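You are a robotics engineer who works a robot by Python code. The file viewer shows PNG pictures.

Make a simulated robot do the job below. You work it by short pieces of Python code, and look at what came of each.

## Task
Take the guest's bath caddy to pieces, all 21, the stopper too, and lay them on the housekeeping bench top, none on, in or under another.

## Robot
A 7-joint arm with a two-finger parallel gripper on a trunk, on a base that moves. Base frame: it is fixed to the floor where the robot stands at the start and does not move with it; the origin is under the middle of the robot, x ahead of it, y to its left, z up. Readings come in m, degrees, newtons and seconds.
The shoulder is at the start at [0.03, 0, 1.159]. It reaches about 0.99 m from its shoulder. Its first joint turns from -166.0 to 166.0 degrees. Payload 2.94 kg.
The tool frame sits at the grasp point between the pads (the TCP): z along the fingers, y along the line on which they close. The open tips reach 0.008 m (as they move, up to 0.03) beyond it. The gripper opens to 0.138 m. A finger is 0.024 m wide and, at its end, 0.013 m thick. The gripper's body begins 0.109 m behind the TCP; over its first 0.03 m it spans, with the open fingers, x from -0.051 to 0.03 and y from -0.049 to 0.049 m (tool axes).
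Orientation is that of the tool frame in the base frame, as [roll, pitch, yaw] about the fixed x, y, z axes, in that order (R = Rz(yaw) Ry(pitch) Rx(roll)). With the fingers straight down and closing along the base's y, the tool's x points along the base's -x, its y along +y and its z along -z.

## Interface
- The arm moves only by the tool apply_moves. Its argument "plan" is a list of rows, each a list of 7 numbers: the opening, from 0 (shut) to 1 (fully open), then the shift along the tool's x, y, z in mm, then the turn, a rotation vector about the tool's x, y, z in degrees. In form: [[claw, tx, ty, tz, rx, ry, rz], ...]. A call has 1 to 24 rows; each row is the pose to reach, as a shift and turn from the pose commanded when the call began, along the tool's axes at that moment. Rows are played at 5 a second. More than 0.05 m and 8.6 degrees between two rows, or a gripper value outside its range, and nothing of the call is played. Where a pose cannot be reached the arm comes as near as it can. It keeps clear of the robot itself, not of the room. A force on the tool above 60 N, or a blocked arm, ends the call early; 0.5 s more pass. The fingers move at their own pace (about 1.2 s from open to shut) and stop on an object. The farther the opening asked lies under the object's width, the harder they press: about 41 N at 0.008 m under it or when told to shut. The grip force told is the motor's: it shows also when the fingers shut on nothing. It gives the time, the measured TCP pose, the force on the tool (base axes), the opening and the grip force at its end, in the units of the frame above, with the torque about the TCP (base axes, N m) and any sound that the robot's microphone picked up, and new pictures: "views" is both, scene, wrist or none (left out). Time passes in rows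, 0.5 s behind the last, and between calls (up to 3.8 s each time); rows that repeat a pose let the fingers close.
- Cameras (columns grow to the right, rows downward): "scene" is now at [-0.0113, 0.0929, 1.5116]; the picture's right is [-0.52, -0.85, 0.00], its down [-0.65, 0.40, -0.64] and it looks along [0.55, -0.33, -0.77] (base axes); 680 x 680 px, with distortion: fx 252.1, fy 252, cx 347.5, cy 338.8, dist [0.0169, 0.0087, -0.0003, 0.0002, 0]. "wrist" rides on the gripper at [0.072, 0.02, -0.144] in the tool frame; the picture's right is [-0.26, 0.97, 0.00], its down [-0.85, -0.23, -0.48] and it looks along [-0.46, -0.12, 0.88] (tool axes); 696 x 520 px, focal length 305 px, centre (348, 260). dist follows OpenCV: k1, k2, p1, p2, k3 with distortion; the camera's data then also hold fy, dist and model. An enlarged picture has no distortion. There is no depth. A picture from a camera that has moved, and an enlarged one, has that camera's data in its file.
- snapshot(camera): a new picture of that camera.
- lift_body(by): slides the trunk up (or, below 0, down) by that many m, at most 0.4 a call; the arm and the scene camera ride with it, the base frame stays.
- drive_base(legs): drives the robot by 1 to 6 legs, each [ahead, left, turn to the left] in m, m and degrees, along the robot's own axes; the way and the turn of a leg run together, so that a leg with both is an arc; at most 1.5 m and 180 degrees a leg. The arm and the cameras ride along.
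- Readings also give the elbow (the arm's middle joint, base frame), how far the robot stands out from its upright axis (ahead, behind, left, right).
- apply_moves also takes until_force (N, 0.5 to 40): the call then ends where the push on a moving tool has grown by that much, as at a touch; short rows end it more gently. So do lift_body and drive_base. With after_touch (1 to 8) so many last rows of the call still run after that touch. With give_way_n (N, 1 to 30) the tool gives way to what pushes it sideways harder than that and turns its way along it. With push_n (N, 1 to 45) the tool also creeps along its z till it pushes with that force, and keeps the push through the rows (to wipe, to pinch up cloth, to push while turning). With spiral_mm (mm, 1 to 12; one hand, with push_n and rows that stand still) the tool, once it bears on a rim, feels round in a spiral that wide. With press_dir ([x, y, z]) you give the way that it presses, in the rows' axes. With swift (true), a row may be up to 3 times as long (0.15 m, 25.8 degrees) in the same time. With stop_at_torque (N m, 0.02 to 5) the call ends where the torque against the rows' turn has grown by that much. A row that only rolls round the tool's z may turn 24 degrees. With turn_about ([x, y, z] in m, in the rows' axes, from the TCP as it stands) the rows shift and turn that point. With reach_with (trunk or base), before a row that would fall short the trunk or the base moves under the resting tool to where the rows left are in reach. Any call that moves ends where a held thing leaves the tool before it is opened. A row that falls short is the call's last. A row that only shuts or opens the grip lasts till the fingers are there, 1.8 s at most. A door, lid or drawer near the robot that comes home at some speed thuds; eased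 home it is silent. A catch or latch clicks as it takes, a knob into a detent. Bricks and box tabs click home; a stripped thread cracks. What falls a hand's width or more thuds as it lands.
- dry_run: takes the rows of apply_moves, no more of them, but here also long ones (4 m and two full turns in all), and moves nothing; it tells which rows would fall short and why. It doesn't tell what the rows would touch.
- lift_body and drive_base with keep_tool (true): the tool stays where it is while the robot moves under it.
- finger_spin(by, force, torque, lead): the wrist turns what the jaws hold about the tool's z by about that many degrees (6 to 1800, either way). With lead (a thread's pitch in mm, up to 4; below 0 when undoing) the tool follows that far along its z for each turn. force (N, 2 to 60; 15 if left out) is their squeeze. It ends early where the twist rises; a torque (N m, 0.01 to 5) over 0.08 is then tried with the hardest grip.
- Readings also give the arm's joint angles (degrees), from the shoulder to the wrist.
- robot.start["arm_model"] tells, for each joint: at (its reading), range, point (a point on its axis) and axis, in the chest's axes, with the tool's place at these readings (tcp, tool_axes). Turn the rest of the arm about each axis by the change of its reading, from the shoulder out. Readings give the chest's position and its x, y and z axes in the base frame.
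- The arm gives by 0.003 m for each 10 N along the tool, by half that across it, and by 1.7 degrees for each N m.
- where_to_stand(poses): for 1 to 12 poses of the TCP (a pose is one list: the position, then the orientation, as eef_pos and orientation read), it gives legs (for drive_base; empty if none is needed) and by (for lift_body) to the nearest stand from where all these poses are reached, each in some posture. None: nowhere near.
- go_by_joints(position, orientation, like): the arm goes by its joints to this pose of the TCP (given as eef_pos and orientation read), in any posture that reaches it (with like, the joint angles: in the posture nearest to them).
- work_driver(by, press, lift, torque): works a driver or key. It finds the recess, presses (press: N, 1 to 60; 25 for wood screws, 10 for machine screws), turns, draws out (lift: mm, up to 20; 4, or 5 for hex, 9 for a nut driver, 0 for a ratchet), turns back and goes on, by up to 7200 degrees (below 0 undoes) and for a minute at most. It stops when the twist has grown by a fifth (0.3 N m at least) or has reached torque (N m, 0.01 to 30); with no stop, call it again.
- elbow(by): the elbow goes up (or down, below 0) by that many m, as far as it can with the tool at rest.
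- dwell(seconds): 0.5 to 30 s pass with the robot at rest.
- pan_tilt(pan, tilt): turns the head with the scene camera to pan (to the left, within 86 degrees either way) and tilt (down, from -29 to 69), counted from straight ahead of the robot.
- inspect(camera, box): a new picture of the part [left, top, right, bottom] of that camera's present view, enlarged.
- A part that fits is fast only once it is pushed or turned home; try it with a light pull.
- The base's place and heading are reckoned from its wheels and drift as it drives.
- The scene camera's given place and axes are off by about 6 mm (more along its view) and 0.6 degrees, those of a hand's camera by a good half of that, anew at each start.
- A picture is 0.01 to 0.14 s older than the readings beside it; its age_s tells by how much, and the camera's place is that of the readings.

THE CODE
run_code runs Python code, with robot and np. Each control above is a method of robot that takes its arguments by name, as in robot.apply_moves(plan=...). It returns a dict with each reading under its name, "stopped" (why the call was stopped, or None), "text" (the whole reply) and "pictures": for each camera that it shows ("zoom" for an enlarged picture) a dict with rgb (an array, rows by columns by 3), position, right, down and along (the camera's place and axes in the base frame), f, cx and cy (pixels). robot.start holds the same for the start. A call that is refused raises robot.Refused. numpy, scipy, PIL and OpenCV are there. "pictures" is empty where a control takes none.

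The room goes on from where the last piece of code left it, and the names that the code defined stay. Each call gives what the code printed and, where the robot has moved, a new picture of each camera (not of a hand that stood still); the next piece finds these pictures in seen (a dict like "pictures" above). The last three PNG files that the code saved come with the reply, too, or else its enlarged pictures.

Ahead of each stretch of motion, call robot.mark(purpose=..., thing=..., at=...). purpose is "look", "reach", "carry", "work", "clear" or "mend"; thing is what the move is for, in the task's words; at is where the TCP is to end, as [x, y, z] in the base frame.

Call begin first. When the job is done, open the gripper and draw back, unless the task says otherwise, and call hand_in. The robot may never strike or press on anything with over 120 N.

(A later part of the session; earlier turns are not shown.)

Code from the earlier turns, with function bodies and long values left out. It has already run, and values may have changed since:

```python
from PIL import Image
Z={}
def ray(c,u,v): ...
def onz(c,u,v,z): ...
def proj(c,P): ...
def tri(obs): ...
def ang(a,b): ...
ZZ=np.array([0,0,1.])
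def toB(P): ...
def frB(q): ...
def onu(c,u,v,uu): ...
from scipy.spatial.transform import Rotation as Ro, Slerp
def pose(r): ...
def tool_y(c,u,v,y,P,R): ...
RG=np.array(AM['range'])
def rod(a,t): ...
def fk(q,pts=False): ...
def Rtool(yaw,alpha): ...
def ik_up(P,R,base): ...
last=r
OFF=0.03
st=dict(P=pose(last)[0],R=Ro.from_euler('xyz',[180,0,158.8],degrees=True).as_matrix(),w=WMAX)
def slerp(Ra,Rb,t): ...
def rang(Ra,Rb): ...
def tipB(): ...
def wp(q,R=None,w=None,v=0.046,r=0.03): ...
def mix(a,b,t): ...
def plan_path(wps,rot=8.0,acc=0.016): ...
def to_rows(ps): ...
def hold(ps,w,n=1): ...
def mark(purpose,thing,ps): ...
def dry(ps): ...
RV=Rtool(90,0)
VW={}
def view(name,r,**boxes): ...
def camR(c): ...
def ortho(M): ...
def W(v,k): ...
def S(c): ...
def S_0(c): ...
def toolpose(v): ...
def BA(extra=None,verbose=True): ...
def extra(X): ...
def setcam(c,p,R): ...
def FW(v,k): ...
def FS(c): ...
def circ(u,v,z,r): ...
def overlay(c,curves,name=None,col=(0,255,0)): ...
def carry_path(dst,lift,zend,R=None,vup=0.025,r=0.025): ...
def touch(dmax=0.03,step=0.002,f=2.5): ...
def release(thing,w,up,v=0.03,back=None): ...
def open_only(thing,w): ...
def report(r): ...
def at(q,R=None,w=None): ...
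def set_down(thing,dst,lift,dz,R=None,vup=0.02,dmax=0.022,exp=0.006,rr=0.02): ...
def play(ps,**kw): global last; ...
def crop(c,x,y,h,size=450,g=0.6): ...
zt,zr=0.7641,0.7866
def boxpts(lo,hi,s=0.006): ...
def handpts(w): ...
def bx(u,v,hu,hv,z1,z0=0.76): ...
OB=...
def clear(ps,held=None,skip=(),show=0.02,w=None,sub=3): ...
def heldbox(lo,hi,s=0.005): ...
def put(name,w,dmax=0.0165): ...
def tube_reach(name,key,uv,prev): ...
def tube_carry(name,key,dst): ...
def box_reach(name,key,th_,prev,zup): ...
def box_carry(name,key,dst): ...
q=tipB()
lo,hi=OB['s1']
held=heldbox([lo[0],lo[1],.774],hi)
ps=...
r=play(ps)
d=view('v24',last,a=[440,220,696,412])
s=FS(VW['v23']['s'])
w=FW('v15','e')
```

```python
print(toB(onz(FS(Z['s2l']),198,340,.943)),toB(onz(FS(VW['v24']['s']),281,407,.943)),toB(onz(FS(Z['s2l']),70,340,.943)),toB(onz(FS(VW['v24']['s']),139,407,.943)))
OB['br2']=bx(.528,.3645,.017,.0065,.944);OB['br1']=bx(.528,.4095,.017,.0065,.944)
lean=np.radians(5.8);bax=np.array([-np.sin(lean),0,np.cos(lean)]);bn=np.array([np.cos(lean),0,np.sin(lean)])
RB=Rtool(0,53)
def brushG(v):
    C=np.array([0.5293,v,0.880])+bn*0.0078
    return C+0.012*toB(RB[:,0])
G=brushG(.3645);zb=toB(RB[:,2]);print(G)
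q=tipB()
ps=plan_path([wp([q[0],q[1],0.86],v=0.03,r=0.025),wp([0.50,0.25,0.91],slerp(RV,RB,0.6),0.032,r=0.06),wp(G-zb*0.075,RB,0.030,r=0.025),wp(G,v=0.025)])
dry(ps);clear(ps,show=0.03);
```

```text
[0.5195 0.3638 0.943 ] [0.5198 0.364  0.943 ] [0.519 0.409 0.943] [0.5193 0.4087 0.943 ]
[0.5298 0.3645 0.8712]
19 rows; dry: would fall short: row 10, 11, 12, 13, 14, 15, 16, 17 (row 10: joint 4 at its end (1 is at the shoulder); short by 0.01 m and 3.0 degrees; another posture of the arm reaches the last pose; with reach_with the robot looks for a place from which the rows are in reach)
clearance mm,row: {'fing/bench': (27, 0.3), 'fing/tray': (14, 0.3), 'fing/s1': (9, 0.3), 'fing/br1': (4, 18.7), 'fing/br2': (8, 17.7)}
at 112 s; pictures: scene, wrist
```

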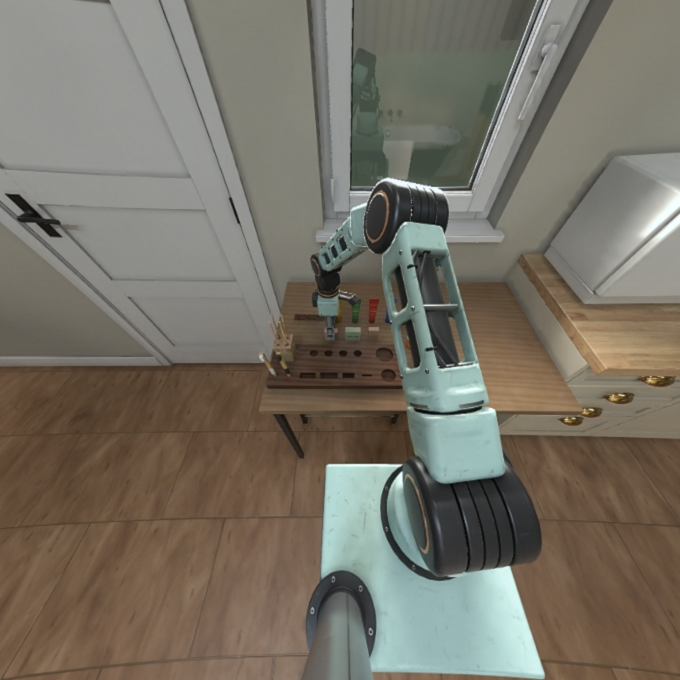

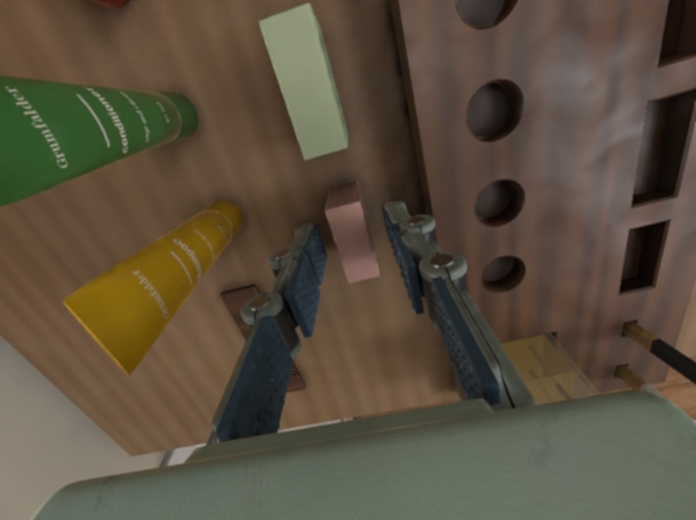

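```python
CH=np.array([0.1464,-0.0067,1.158]);RCH=rod(ZZ,np.radians(-21.2))
def track(ps,q=None,show=True):
    q=np.array(last['joint angles'] if q is None else q,float);out=[]
    for P,R,w in ps:
        Pc=RCH.T@(P-CH);Rc=RCH.T@R
        for it in range(30):
            p_,r_=fk(q);e=np.r_[Pc-p_,0.3*Ro.from_matrix(Rc@r_.T).as_rotvec()]
            if np.linalg.norm(e)<2e-4: break
            J=np.zeros((6,7))
            for i in range(7):
                q2=q.copy();q2[i]+=0.01;p2,r2=fk(q2);J[:,i]=np.r_[p2-p_,0.3*Ro.from_matrix(r2@r_.T).as_rotvec()]/np.radians(0.01)
            dq=np.degrees(J.T@np.linalg.solve(J@J.T+1e-4*np.eye(6),e));dq*=min(1,3/np.abs(dq).max());q=np.clip(q+dq,RG[:,0],RG[:,1])
        L=fk(q,True)[2];out.append(np.r_[q,np.linalg.norm(e)*1000,toB(CH+RCH@L[3])*100])
    if show: print(np.round(out).astype(int))
    return q
ps=plan_path([wp([q[0],q[1],0.86],v=0.03,r=0.025),wp([0.50,0.27,0.92],Rtool(40,5),0.030,r=0.06),wp([0.462,0.345,0.925],Rtool(12,32),0.028,r=0.03),wp(G-zb*0.062,RB,0.027,r=0.02),wp(G,v=0.025)])
dry(ps);clear(ps,show=0.03);qq=track(ps)
ps_reach=ps
sv=dict(st);st.update(P=ps[-1][0],R=ps[-1][1],w=0.006)
def brush_held(v):
    a=np.vstack([boxpts([-.003,-.006,-.107],[.003,.006,.064],.005),boxpts([-.013,-.005,.033],[-.003,.005,.06],.005)])
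    Q=np.array([0.5293,v,0.880])+a[:,[0]]*bn+a[:,[1]]*np.array([0,1,0])+a[:,[2]]*bax
    return (frB(Q)-st['P'])@st['R']
RLB=Rtool(90,-41)
def brush_carry(u):
    q=tipB();Gl=np.array([u,-0.30,0.7625+0.012*np.sin(np.radians(41))+0.006])
    return plan_path([wp(q+bax*0.03,v=0.02,r=0.008),wp(q+bax*0.075,r=0.03),wp([0.54,0.22,0.965],Rtool(25,15),r=0.08),wp([u,-0.08,0.96],Rtool(65,-20),r=0.1),wp(Gl+[0,0,0.045],RLB,r=0.03),wp(Gl,v=0.025)])
ps2=brush_carry(0.51);held=brush_held(.3645);clear(ps2,held,skip=['br2'],w=.012,show=0.04);track(ps2,qq)
Q=toB(ps2[-1][0]+held@ps2[-1][1].T);print(Q.min(0),Q.max(0))
st.update(sv)
```

```text
20 rows; dry: every row is in reach
clearance mm,row: {'fing/bench': (27, 0.3), 'fing/tray': (14, 0.3), 'fing/s1': (9, 0.3), 'fing/br1': (5, 19.7), 'fing/br2': (7, 18.7)}
[[  -7   57   18   82  -22   45  -56    0   48   10  133]
 [  -6   54   19   83  -21   47  -57    0   47   10  134]
 [  -6   50   20   85  -20   49  -55    0   46    9  137]
 [  -7   44   19   93  -18   45  -47    0   44    9  139]
 [  -9   39   18  100  -15   41  -39    0   42   10  142]
 [ -11   34   16  107  -13   38  -31    0   39   10  144]
 [ -14   30   15  114  -11   35  -22    0   37   11  145]
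 [ -17   25   14  120   -9   32  -14    0   34   11  147]
 [ -21   21   12  125   -8   28   -4    0   31   11  148]
 [ -28   17    9  131  -10   23    9    0   29   12  149]
 [ -39   15    2  135  -16   17   26    0   26   13  150]
 [ -59   14  -14  138  -29   11   50    0   24   15  150]
 [ -89   18  -38  141  -42    7   76    0   19   18  149]
 [-111   27  -56  142  -40    2   88    0   13   23  147]
 [-122   38  -62  142  -33   -1   96    0    7   26  143]
 [-128   49  -63  140  -26   -1  102    0    2   29  138]
 [-130   60  -62  137  -21    1  108    0   -2   31  133]
 [-129   66  -61  134  -18    0  110    0   -2   33  129]
 [-125   69  -60  133  -18   -2  110    0   -1   34  127]
 [-123   71  -59  131  -18   -4  111    0    0   35  126]]
clearance mm,row: {'fing/bench': (4, 23.0), 'fing/br1': (13, 0.3), 'held/bench': (6, 23.0), 'held/tray': (-9, 0.3), 'held/br1': (32, 0.3)}
[[-123   69  -60  132  -19   -3  110    0    0   35  127]
 [-125   65  -62  133  -21   -1  108    0    0   34  130]
 [-126   57  -66  136  -25    0  104    0    1   32  134]
 [-122   46  -69  140  -32   -3   97    0    5   29  140]
 [-114   34  -69  142  -41   -4   89    0   11   25  145]
 [ -99   19  -59  142  -51    2   81    0   18   18  149]
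 [ -61    9  -26  140  -34   10   50    0   22   11  151]
 [ -38    7  -10  137   -8   17   12    0   23    9  151]
 [ -29    8   -8  134    2   25   -8    0   24    8  151]
 [ -24    9   -8  131    3   32  -20    0   25    8  151]
 [ -20   10  -10  130    0   37  -29    0   26    7  151]
 [ -17   11  -12  128   -3   41  -37    0   27    7  150]
 [ -14   13  -13  126   -7   44  -44    0   28    7  150]
 [ -12   15  -15  125  -12   46  -50    0   29    7  150]
 [ -10   18  -17  125  -18   45  -55    0   31    6  149]
 [  -9   22  -19  125  -24   41  -57    0   33    6  148]
 [  -9   26  -22  126  -31   35  -58    0   36    6  147]
 [  -9   32  -26  127  -39   28  -55    0   38    7  145]
 [ -11   39  -32  127  -46   20  -51    0   42    8  142]
 [ -16   50  -41  126  -53    9  -46    0   46   11  137]
 [ -20   63  -49  125  -53   -2  -42    0   49   14  130]
 [ -21   69  -50  123  -51   -6  -41    0   50   15  126]
 [ -21   72  -49  122  -49   -7  -40    0   50   15  125]]
[ 0.504  -0.3982  0.7699] [ 0.516  -0.2271  0.7912]
at 112 s; pictures: scene, wrist
```

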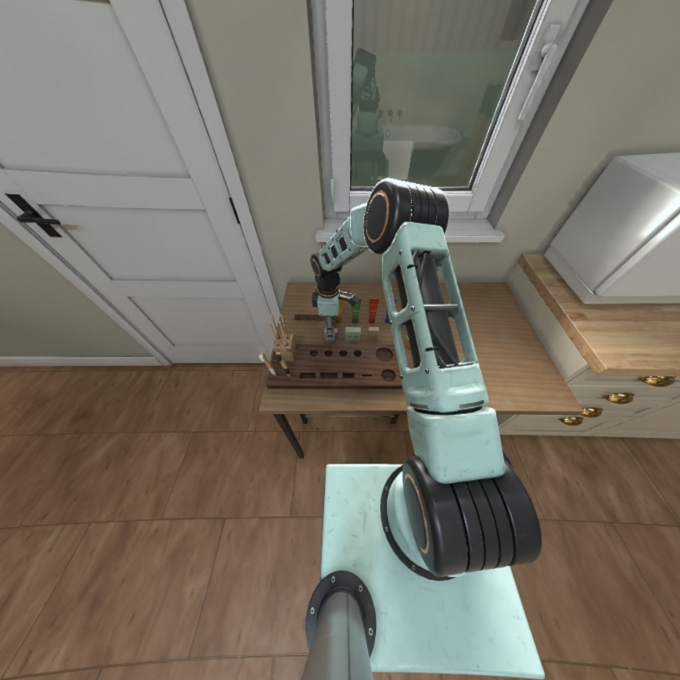

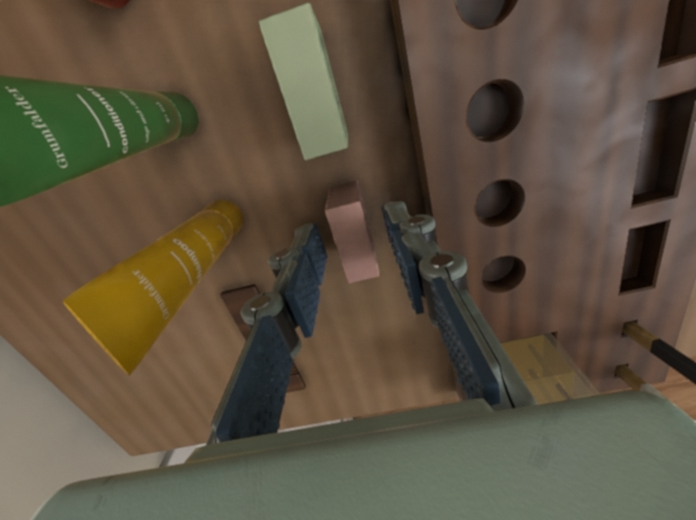

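```python
q=tipB()
ps=plan_path([wp([q[0],q[1],0.87],v=0.03,r=0.03),wp([0.53,0.275,0.965],Rtool(42,4),0.030,r=0.06),wp([0.466,0.348,0.955],Rtool(12,32),0.028,r=0.03),wp(G-zb*0.07,RB,0.027,r=0.015),wp(G-zb*0.04,v=0.025)])
assert 'every row' in dry(ps);o=clear(ps,show=0.04,skip=['s1','tray','bench'])
assert all(v[0]>=10 for v in o.values())
robot.mark(purpose='reach',thing='black toothbrush',at=[float(x) for x in frB(G)-OFF*RB[:,2]]); r=play(ps)
d=view('v25',r,a=[230,130,530,400])
d['s']=robot.inspect(camera='scene',box=[225,310,325,410])['pictures']['zoom']
print(toB(r['elbow']))
```

```text
19 rows; dry: every row is in reach
clearance mm,row: {'fing/t1': (33, 0.3), 'fing/s2': (36, 0.3), 'fing/br1': (13, 19.0), 'fing/br2': (9, 19.0)}
Traceback (most recent call last):
  File "code48", line 5, in <module>
    assert all(v[0]>=10 for v in o.values())
           ~~~^^^^^^^^^^^^^^^^^^^^^^^^^^^^^^
AssertionError
at 112 s; pictures: scene, wrist
```

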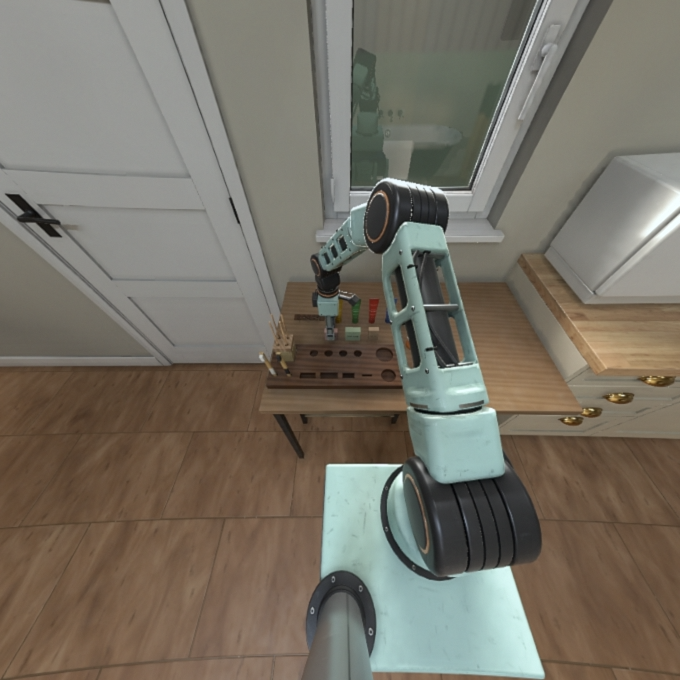

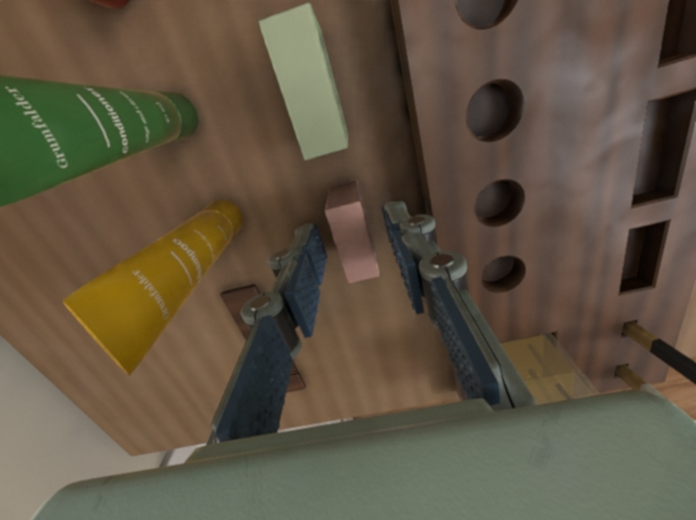

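```python
robot.mark(purpose='reach',thing='black toothbrush',at=[float(x) for x in frB(G)-OFF*RB[:,2]]); r=play(ps)
d=view('v25',r,a=[230,130,530,400])
d['s']=robot.inspect(camera='scene',box=[225,310,325,410])['pictures']['zoom']
print(toB(r['elbow']))
```

```text
19 rows t 116.3 tip [0.4978 0.3642 0.8954] err mm [-0.2 -0.2  0.1] deg 0.25 F [ 0.1  0.3 -0.6] w 0.0283 gf 0.0 q [-82.6, 38.8, -9.1, 134.5, -98.7, 46.1, 172.5] trunk 1.1577 []
[0.2034 0.298  1.415 ]
at 116 s; pictures: scene, wrist, 203_zoom.png, 204_zoom.png
```

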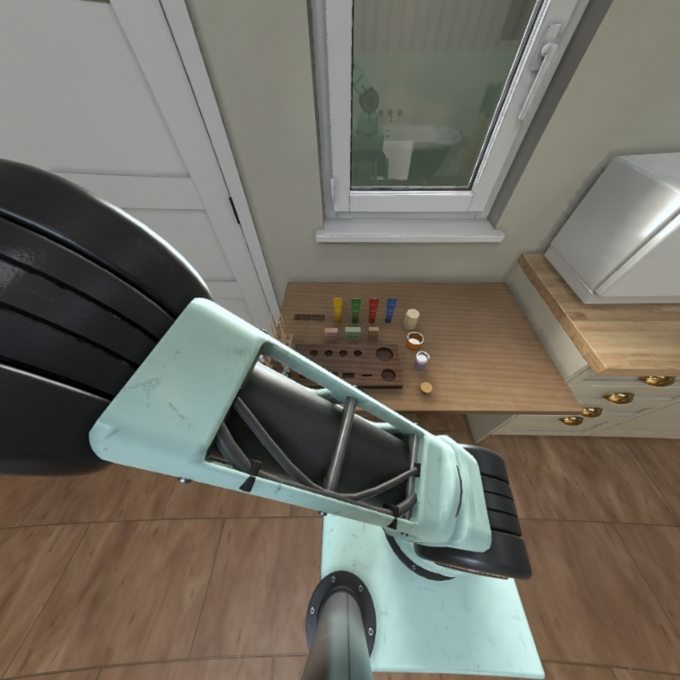

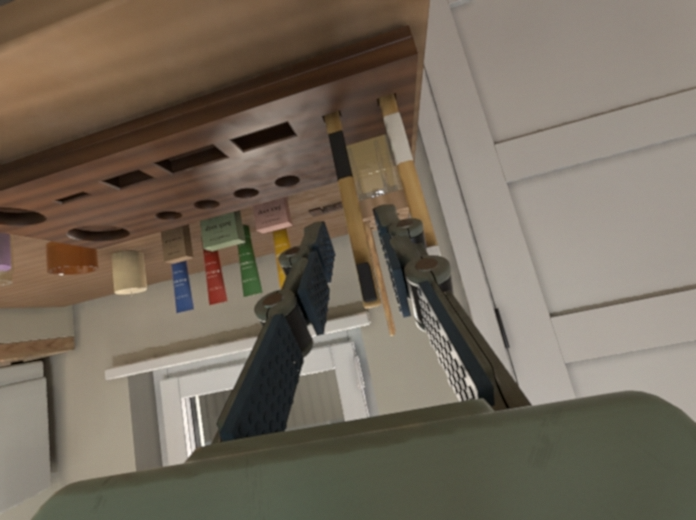

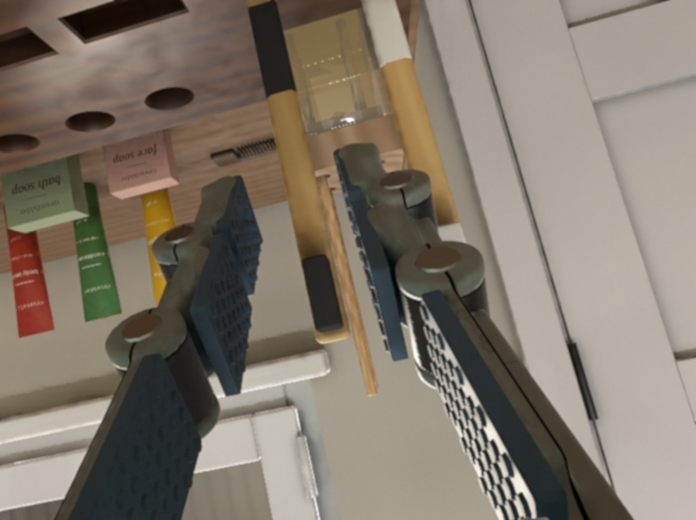

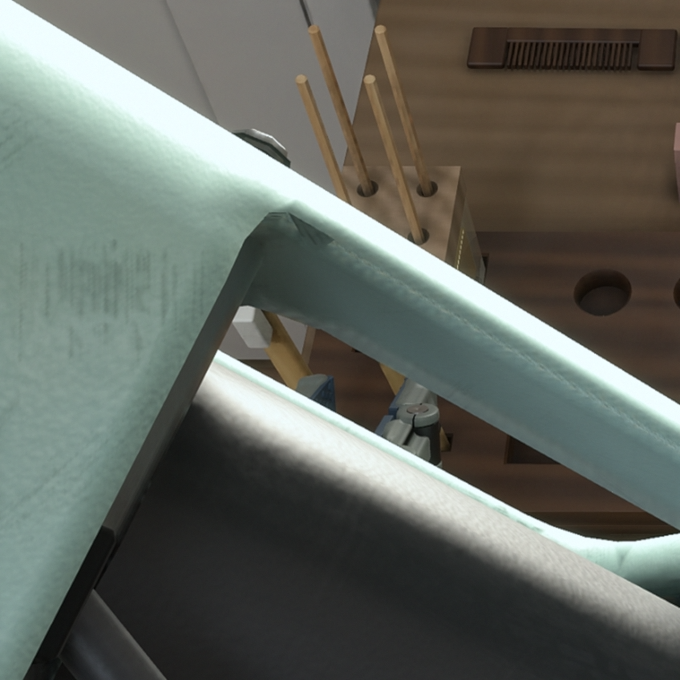

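```python
w=FW('v25','a')
def onplane(c,u,v,p,n):
    o,d=ray(c,u,v);p=frB(p);n=frB(n);return toB(o+d*((p-o)@n)/(d@n))
pf=np.array([0.5293,0,0.880])-bn*0.003
for q_ in [(266,97),(295,89),(318,344),(349,337),(379,65),(412,58)]: print(onplane(w,*q_,pf,bn))
cv=[]
for v_ in (.3645,.4095):
    for s_ in (-.006,.006): cv.append(frB(np.array([pf+[0,v_+s_,0]+bax*t for t in (-.09,.063)])))
overlay(w,cv,'o1.png');
ps=hold(plan_path([wp(G,v=0.018)]),0.005);dry(ps)
```

```text
[0.5298 0.3583 0.8455]
[0.5298 0.37   0.8455]
[0.52   0.3583 0.9421]
[0.52   0.3692 0.942 ]
[0.5298 0.4029 0.8453]
[0.5297 0.4153 0.8462]
4 rows; dry: every row is in reach
at 116 s; pictures: scene, wrist, o1.png
```

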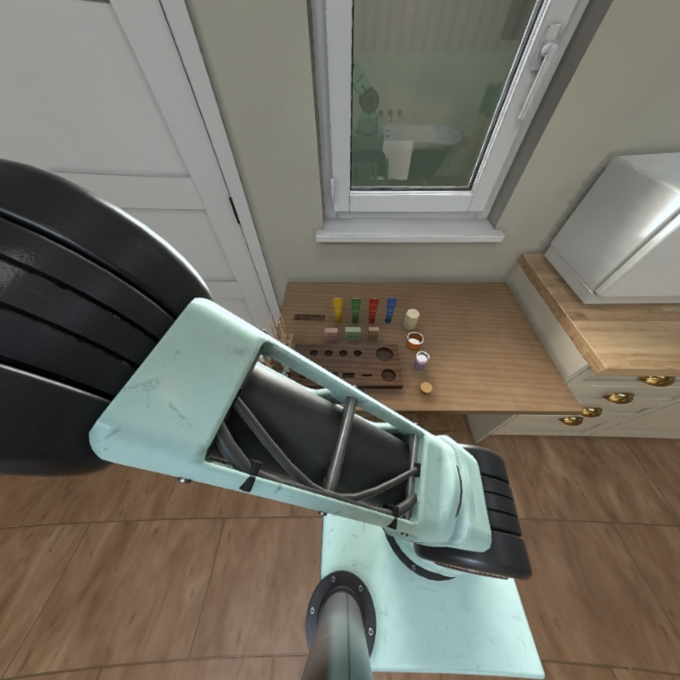

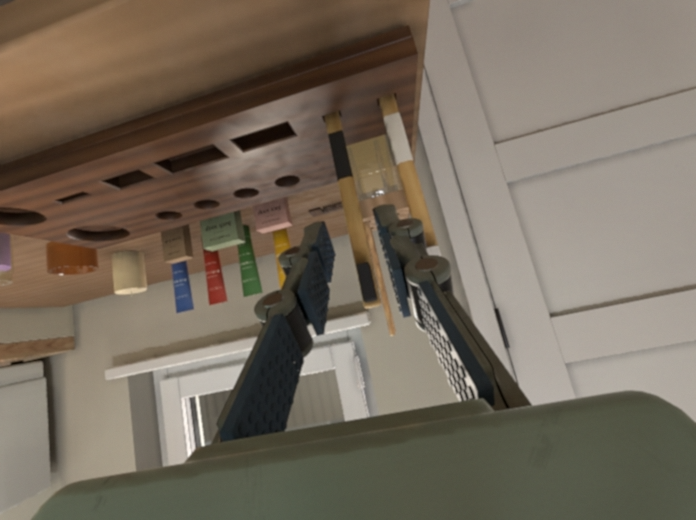

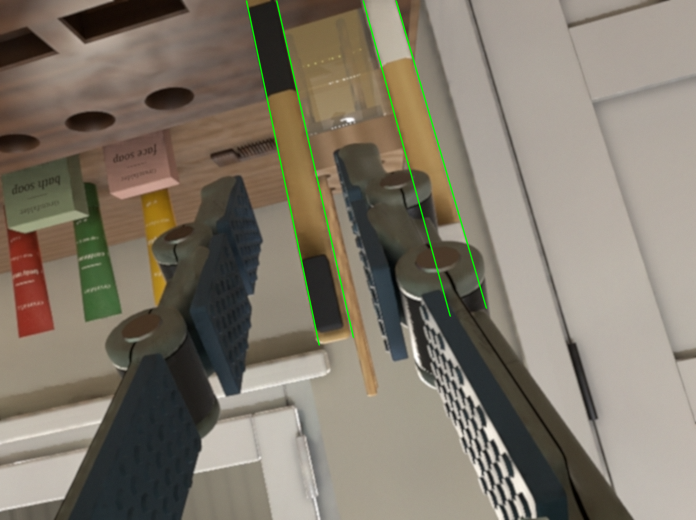

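```python
G=brushG(.3642)+bn*0.001
ps=hold(plan_path([wp(G,v=0.018)]),0.0055)
mark('reach','black toothbrush',ps); r=play(ps)
d=view('v26',r,a=[280,160,460,330])
def brush_carry(u):
    q=tipB();Gl=np.array([u,-0.30,0.7625+0.012*np.sin(np.radians(41))+0.005])
    return plan_path([wp(q+bax*0.025,v=0.018,r=0.008),wp(q+[-0.003,0,0.07],r=0.025),wp([0.535,0.27,0.97],Rtool(22,22),r=0.06),wp([max(u,0.54),-0.05,0.97],Rtool(65,-18),r=0.1),wp(Gl+[0,0,0.045],RLB,r=0.03),wp(Gl,v=0.025)])
ps2=brush_carry(0.51);held=brush_held(.3642);clear(ps2,held,skip=['br2'],w=.012,show=0.04);dry(ps2)
```

```text
4 rows t 118.2 tip [0.5318 0.3646 0.8718] err mm [1.  0.4 0.4] deg 0.17 F [0.1 0.  0.1] w 0.0122 gf 26.8 q [-63.7, 43.4, 5.1, 131.5, -107.7, 54.6, 172.4] trunk 1.1582 []
clearance mm,row: {'fing/bench': (3, 23.0), 'fing/br1': (13, 0.3), 'held/bench': (6, 23.0), 'held/tray': (-9, 0.3), 'held/br1': (33, 0.3)}
23 rows; dry: every row is in reach
at 118 s; pictures: scene, wrist, 210_zoom.png
```

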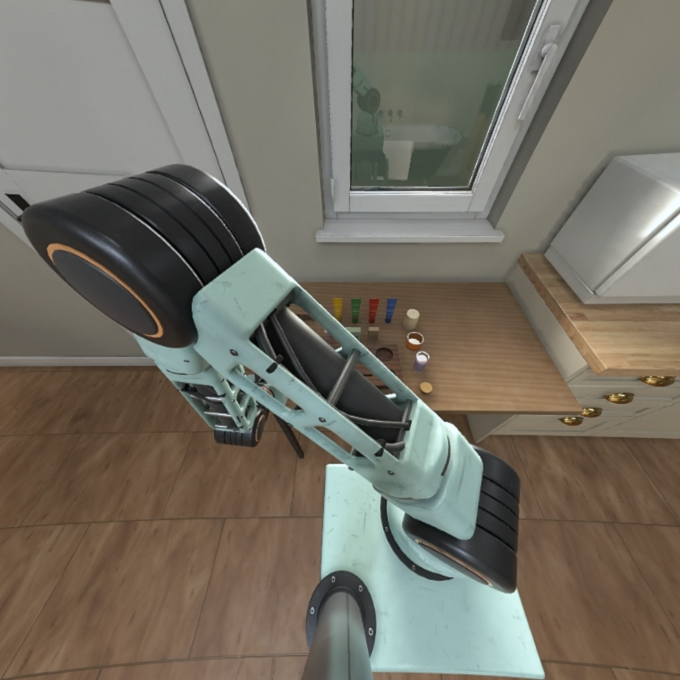

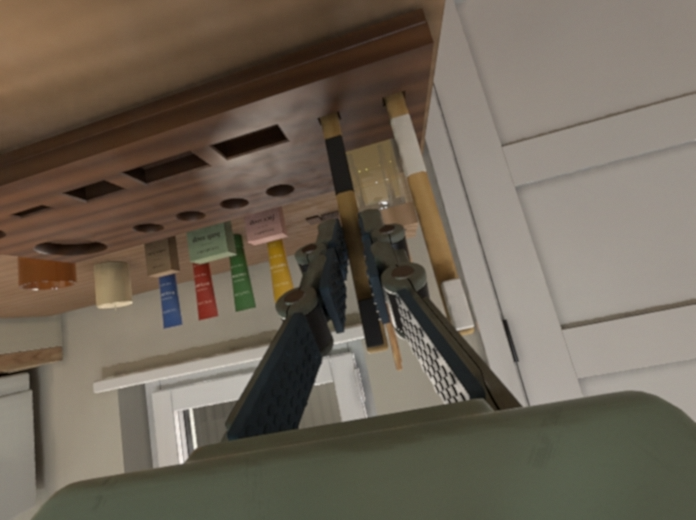

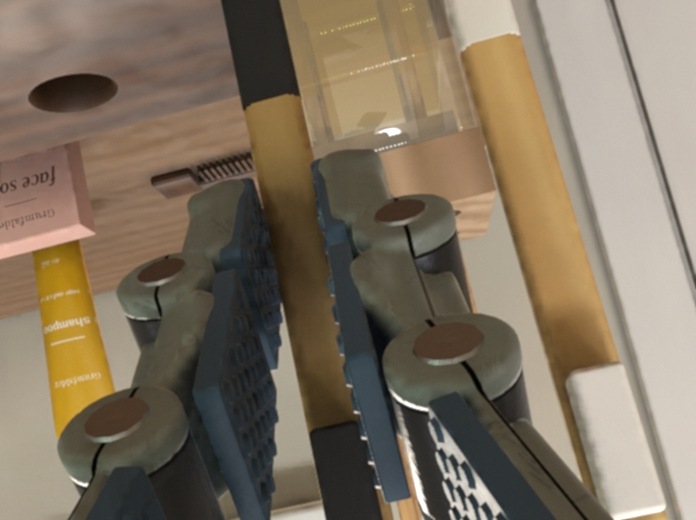

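```python
robot.mark(purpose='carry',thing='black toothbrush',at=[float(x) for x in ps2[-1][0]-ZZ*0.006]); r=play(ps2)
assert not r['stopped'] and r['width']>0.009
d=view('v27',r,a=[220,80,500,380])
r=touch(0.0135,step=0.0015,f=2.0)
P,R=pose(r);print('corner',toB(P+R@[-0.012,0,0.03]))
d=view('v28',r,a=[220,80,500,380])
d['s']=robot.inspect(camera='scene',box=[450,330,580,440])['pictures']['zoom']
```

```text
23 rows t 123.6 tip [ 0.5097 -0.3021  0.7756] err mm [-0.2 -2.   0.2] deg 0.32 F [-0.7 -0.3  0. ] w 0.0122 gf 27.1 q [9.9, 54.6, -15.4, 121.6, -106.5, 27.7, -1.9] trunk 1.1584 []
9 rows t 125.7 tip [ 0.5103 -0.3003  0.767 ] err mm [0.5 0.2 5. ] deg 0.27 F [-0.2  0.2  0.5] w 0.0122 gf 26.9 q [10.3, 55.9, -14.9, 121.0, -107.7, 28.1, -0.3] trunk 1.1583 ['stopped in row 8: the force on the tool changed by as much as was asked; the commanded pose now lies on the ro']
corner [ 0.5103 -0.2913  0.7591]
at 126 s; pictures: scene, wrist, 215_zoom.png, 218_zoom.png, 219_zoom.png
```

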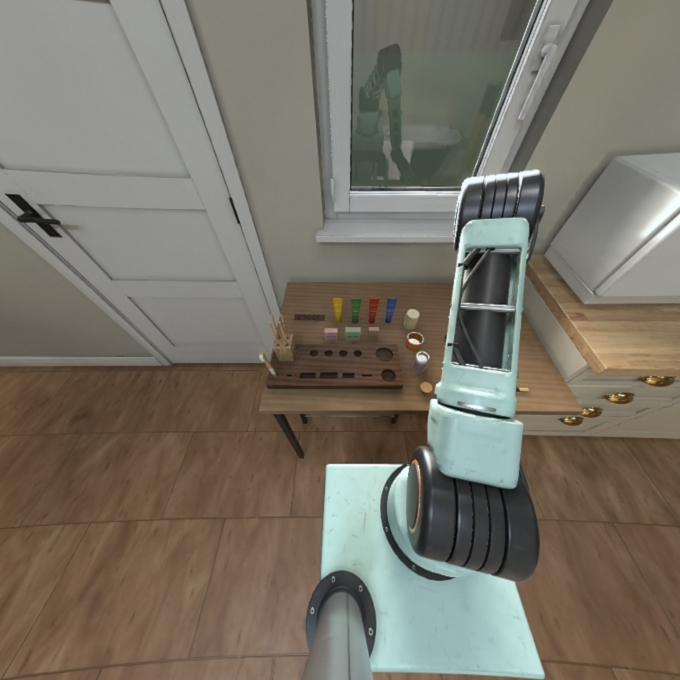

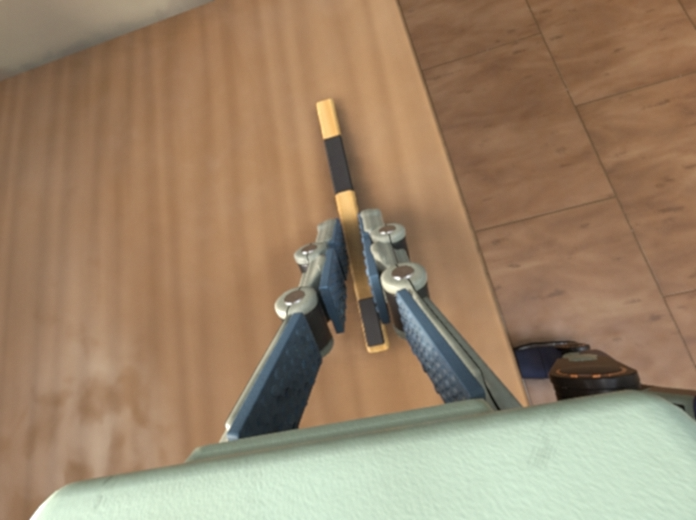

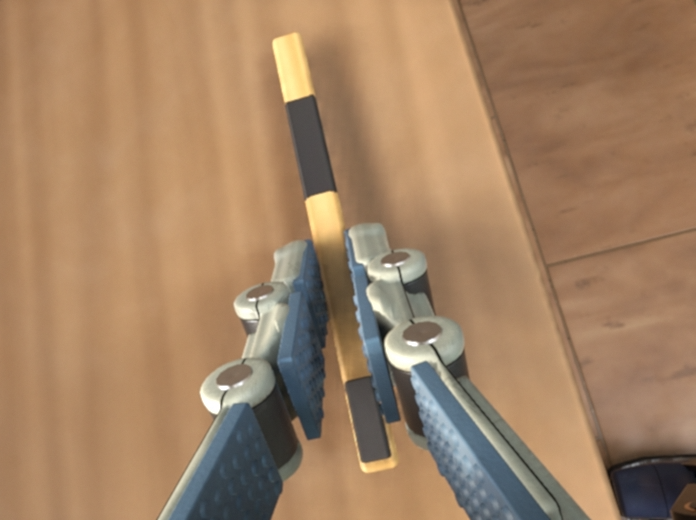

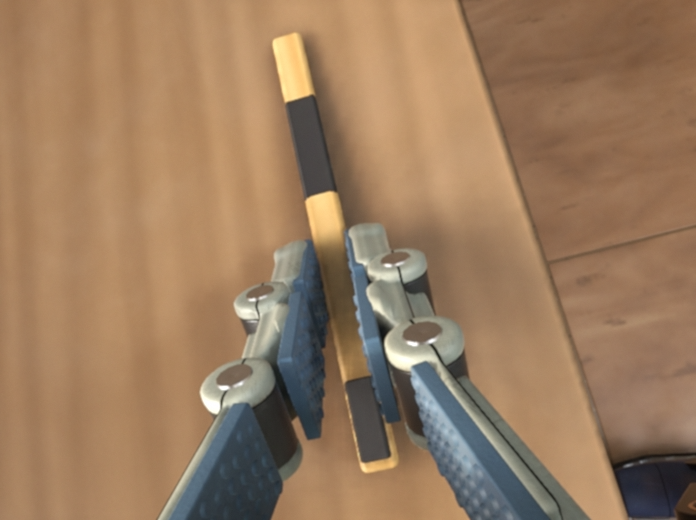

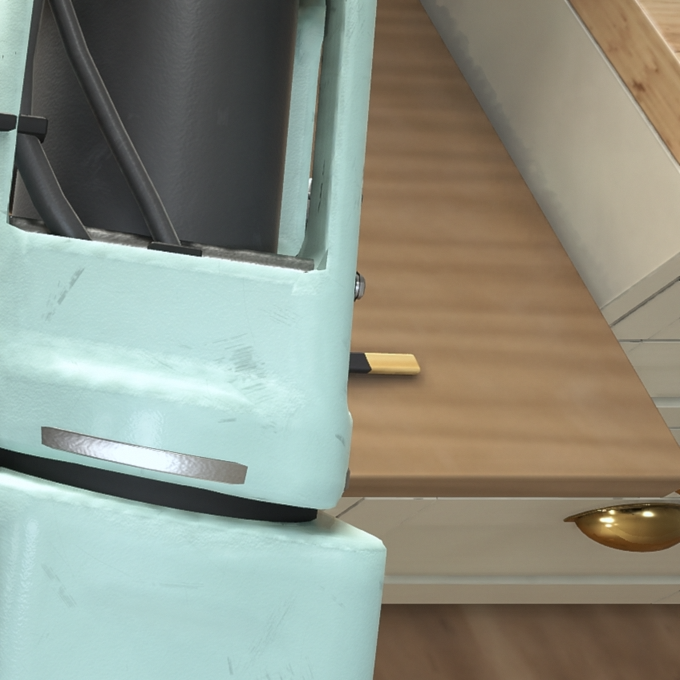

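```python
open_only('black toothbrush',0.028)
d=view('v29',last,a=[220,80,500,380])
OB['br2']=bx(.51,-.313,.007,.086,.78)
G=brushG(.4092)+bn*0.001
q=tipB()
ps=plan_path([wp(q+[0,0.012,0.05],v=0.03,r=0.025),wp([0.54,-0.05,0.96],Rtool(65,-18),r=0.1),wp([0.51,0.27,0.97],Rtool(26,16),r=0.06),wp([0.455,0.375,0.945],Rtool(8,40),r=0.03),wp(G-zb*0.075,RB,0.030,r=0.018),wp(G,v=0.02)])
dry(ps);clear(ps,show=0.04);
```

```text
1 rows t 126.3 tip [ 0.5086 -0.3003  0.7673] err mm [-1.3  0.3  0.3] deg 0.28 F [-0.8  0.   3.4] w 0.0282 gf 0.0 q [10.2, 55.8, -14.9, 121.2, -107.6, 28.1, -0.3] trunk 1.1584 ['mean force: [-0.69, 0.3, 1.51]']
25 rows; dry: every row is in reach
clearance mm,row: {'fing/bench': (0, 0.3), 'fing/br1': (8, 23.3), 'fing/br2': (7, 0.3)}
at 126 s; pictures: scene, wrist, 223_zoom.png
```

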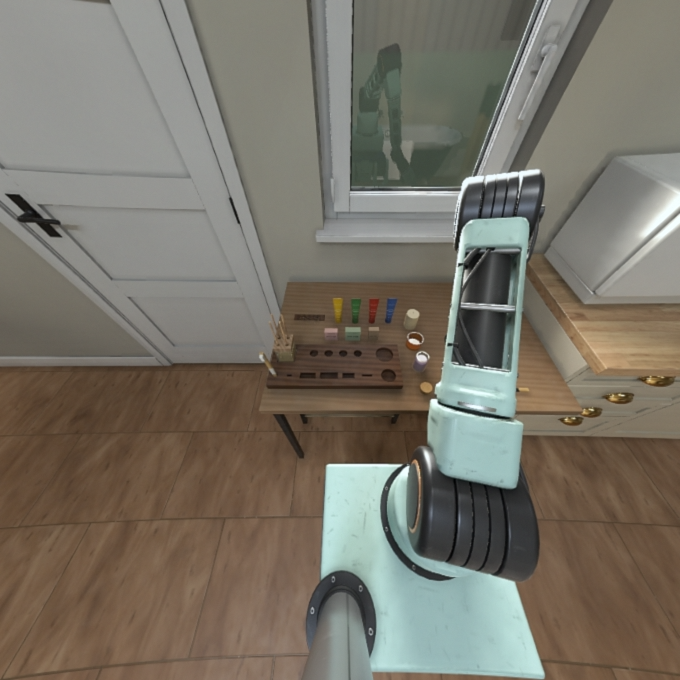

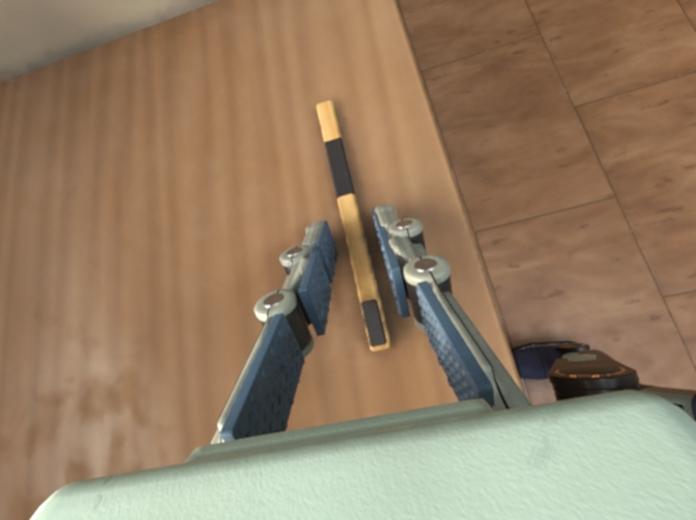

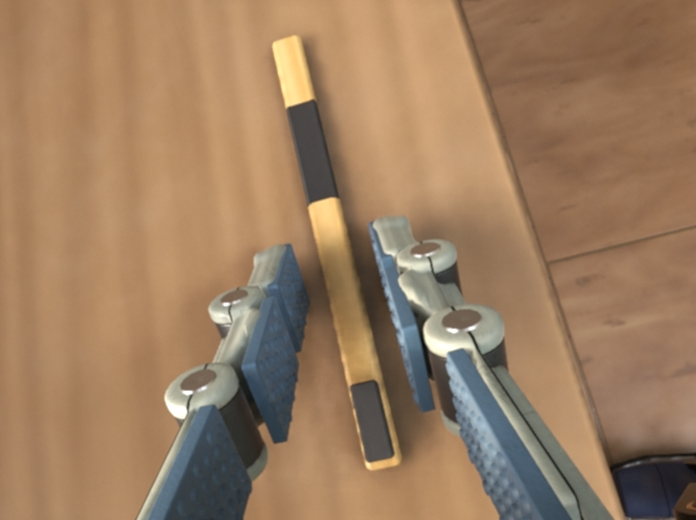

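```python
ps=plan_path([wp(q+[0,0.012,0.05],v=0.03,r=0.025),wp([0.54,-0.05,0.96],Rtool(65,-18),r=0.1),wp([0.51,0.27,0.97],Rtool(26,16),r=0.06),wp([0.455,0.375,0.945],Rtool(8,40),r=0.03),wp(G-zb*0.075,RB,0.030,r=0.016),wp(G-zb*0.04,v=0.025)])
robot.mark(purpose='reach',thing='white toothbrush',at=[float(x) for x in frB(G)-OFF*RB[:,2]]); r=play(ps)
assert not r['stopped'] and np.linalg.norm(pose(r)[0]-st['P'])<0.003
d=view('v30',r,a=[230,130,530,400]);overlay(FW('v30','a'),cv[2:],'o1.png')
ps=hold(plan_path([wp(G,v=0.018)]),0.0055);r=play(ps)
d=view('v31',r,a=[230,130,530,400]);Image.fromarray(d['a']['rgb']).save('o2.png')
def brush_carry(u):
    q=tipB();Gl=np.array([u,-0.30,0.767+0.006])
    return plan_path([wp(q+bax*0.025,v=0.018,r=0.008),wp(q+[-0.003,0,0.07],r=0.025),wp([0.53,0.28,0.97],Rtool(22,22),r=0.06),wp([max(u,0.54),-0.05,0.97],Rtool(65,-18),r=0.1),wp(Gl+[0,0,0.045],RLB,r=0.03),wp(Gl,v=0.025)])
ps2=brush_carry(0.56);held=brush_held(.4092);clear(ps2,held,skip=['br1'],w=.012,show=0.04);dry(ps2)
```

```text
22 rows t 131.4 tip [0.4982 0.4099 0.8946] err mm [-0.6  0.8 -0.7] deg 0.24 F [-0.4 -0.1  0.6] w 0.0282 gf 0.0 q [-75.5, 40.5, 0.2, 126.5, -93.8, 51.1, 163.5] trunk 1.1583 []
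4 rows t 133.4 tip [0.5303 0.4095 0.8709] err mm [-0.6  0.3 -0.4] deg 0.32 F [-0.6  0.3 -0.4] w 0.0119 gf 26.8 q [-72.6, 44.9, -1.8, 123.8, -99.4, 48.9, 166.0] trunk 1.1583 []
clearance mm,row: {'fing/bench': (1, 23.0), 'fing/br2': (17, 23.0), 'held/bench': (3, 23.0), 'held/tray': (-9, 0.3), 'held/br2': (37, 22.3)}
23 rows; dry: every row is in reach
at 133 s; pictures: scene, wrist, o1.png, o2.png
```

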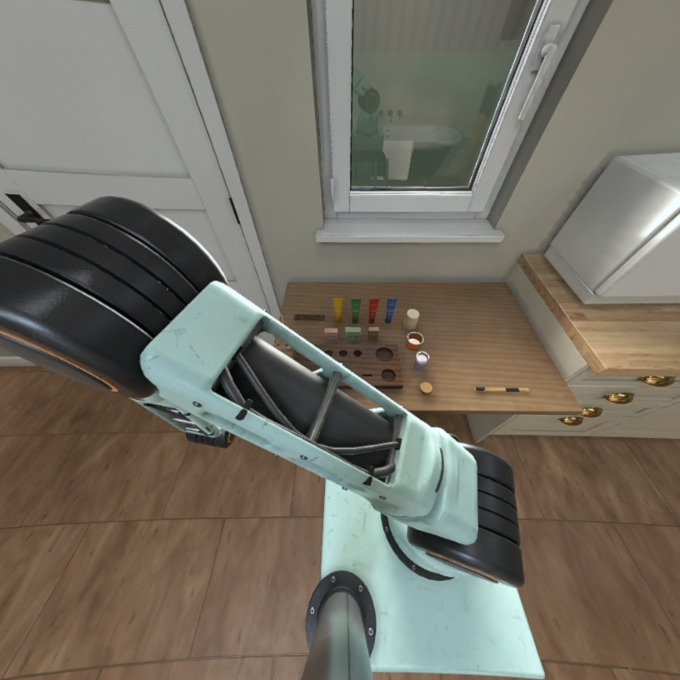

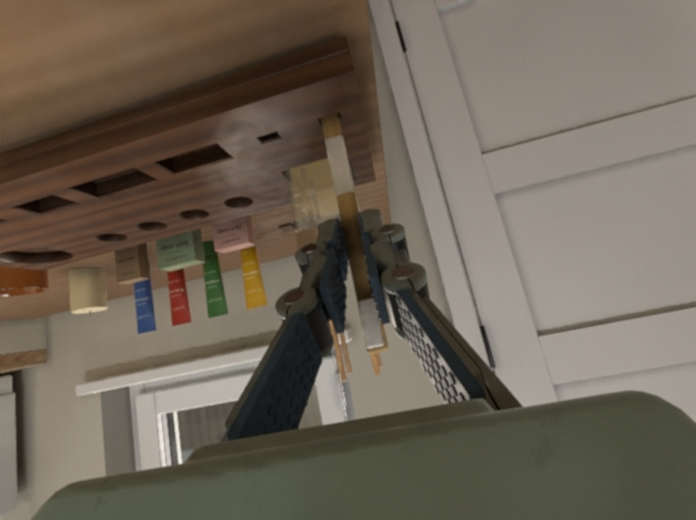

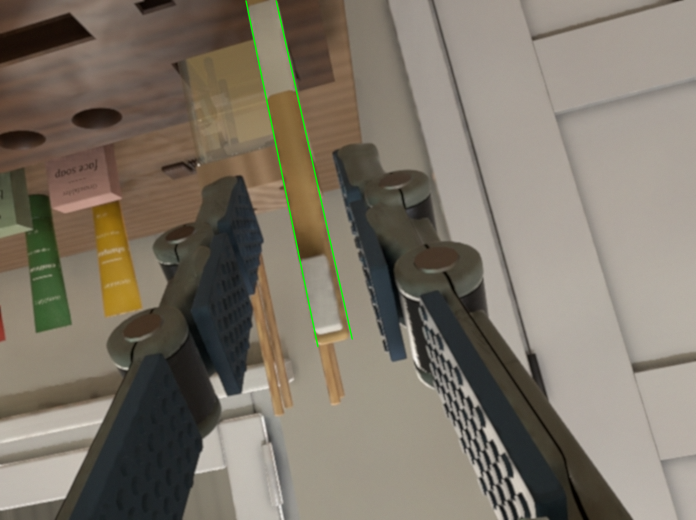

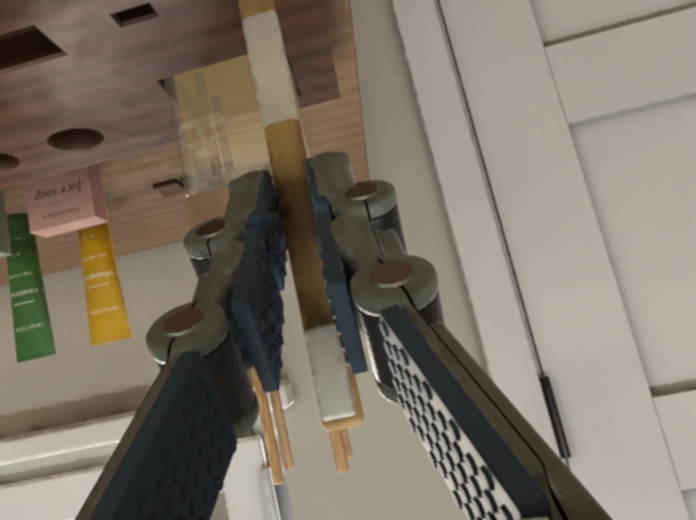

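```python
robot.mark(purpose='carry',thing='white toothbrush',at=[float(x) for x in ps2[-1][0]-ZZ*0.006]); r=play(ps2)
assert not r['stopped'] and r['width']>0.009
put('white toothbrush',0.028,0.0135)
OB['br1']=bx(.56,-.313,.007,.086,.78)
d=view('v32',last,a=[220,80,500,380])
d['s']=robot.inspect(camera='scene',box=[252,308,312,368])['pictures']['zoom']
s=FS(VW['v24']['s']);w=FW('v30','a');w2=FW('v31','a');w3=FW('v15','b')
RE={};HO={}
for n,a_,b_,c_,h1,h2 in [('FR',(293,144),(279,414),(278,484),(354,339),(306,238)),('BR',(306,80),(289,406),(290,468),(365,279),(233,253)),('FL',(208,144),(335,404),(343,471),(278,339),(320,293)),('BL',(223,80),(340,397),(348,456),(290,279),(251,307))]:
    P,e=tri([(s,*a_),(w,*b_),(w2,*c_)]);H,e2=tri([(s,*h1),(w3,*h2)]);RE[n]=toB(P);HO[n]=toB(H);print(n,RE[n],e,HO[n],e2)
print('cap corners',[toB(tri(o)[0]) for o in [[(s,407,252),(w3,188,234)],[(s,237,371),(w3,360,310)]]],toB(onz(s,388,371,HO['FR'][2])),toB(onz(w3,224,338,HO['FR'][2])))
print('hole dia',np.linalg.norm(onz(s,340,339,.864)-onz(s,368,339,.864)),'reed dia',np.linalg.norm(onz(s,286,144,.975)-onz(s,300,144,.975)))
```

```text
23 rows t 138.6 tip [ 0.5602 -0.3017  0.7736] err mm [ 0.2 -1.6  0.6] deg 0.1 F [ 0.2 -0.7  0.2] w 0.0119 gf 27.0 q [1.6, 58.7, -22.8, 112.9, -87.3, 20.6, -16.5] trunk 1.1604 []
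9 rows t 140.5 tip [ 0.5607 -0.3003  0.7666] err mm [0.7 0.2 6.9] deg 0.15 F [-0.   0.6  1.3] w 0.0119 gf 26.3 q [1.4, 59.8, -22.9, 112.6, -88.3, 20.4, -14.9] trunk 1.1604 ['stopped in row 7: the force on the tool changed by as much as was asked; the commanded pose now lies on the ro']
1 rows t 141.0 tip [ 0.5614 -0.2987  0.7671] err mm [1.2 1.8 0.5] deg 0.25 F [2.3 1.1 2.6] w 0.0281 gf 0.1 q [1.3, 59.7, -22.9, 112.6, -88.2, 20.5, -14.9] trunk 1.1605 ['mean force: [0.18, -0.27, 1.82]']
FR [0.6055 0.3688 0.9706] [0.6, 0.8, 0.6] [0.6071 0.3696 0.8604] [0.2, 0.2]
BR [0.6346 0.3693 0.9704] [0.7, 0.9, 0.6] [0.635  0.3696 0.8605] [0.5, 0.5]
FL [0.6053 0.3967 0.9707] [0.5, 0.5, 0.1] [0.6066 0.3977 0.8607] [0.2, 0.2]
BL [0.6342 0.3972 0.9705] [0.7, 0.6, 0.1] [0.6344 0.3979 0.8608] [0.4, 0.4]
cap corners [array([0.6486, 0.3558, 0.8606]), array([0.5924, 0.4105, 0.8605])] [0.5929 0.3551 0.8604] [0.6487 0.4119 0.8604]
hole dia 0.010312103329192166 reed dia 0.004571579648757837
at 141 s; pictures: scene, wrist, 238_zoom.png, 239_zoom.png
```

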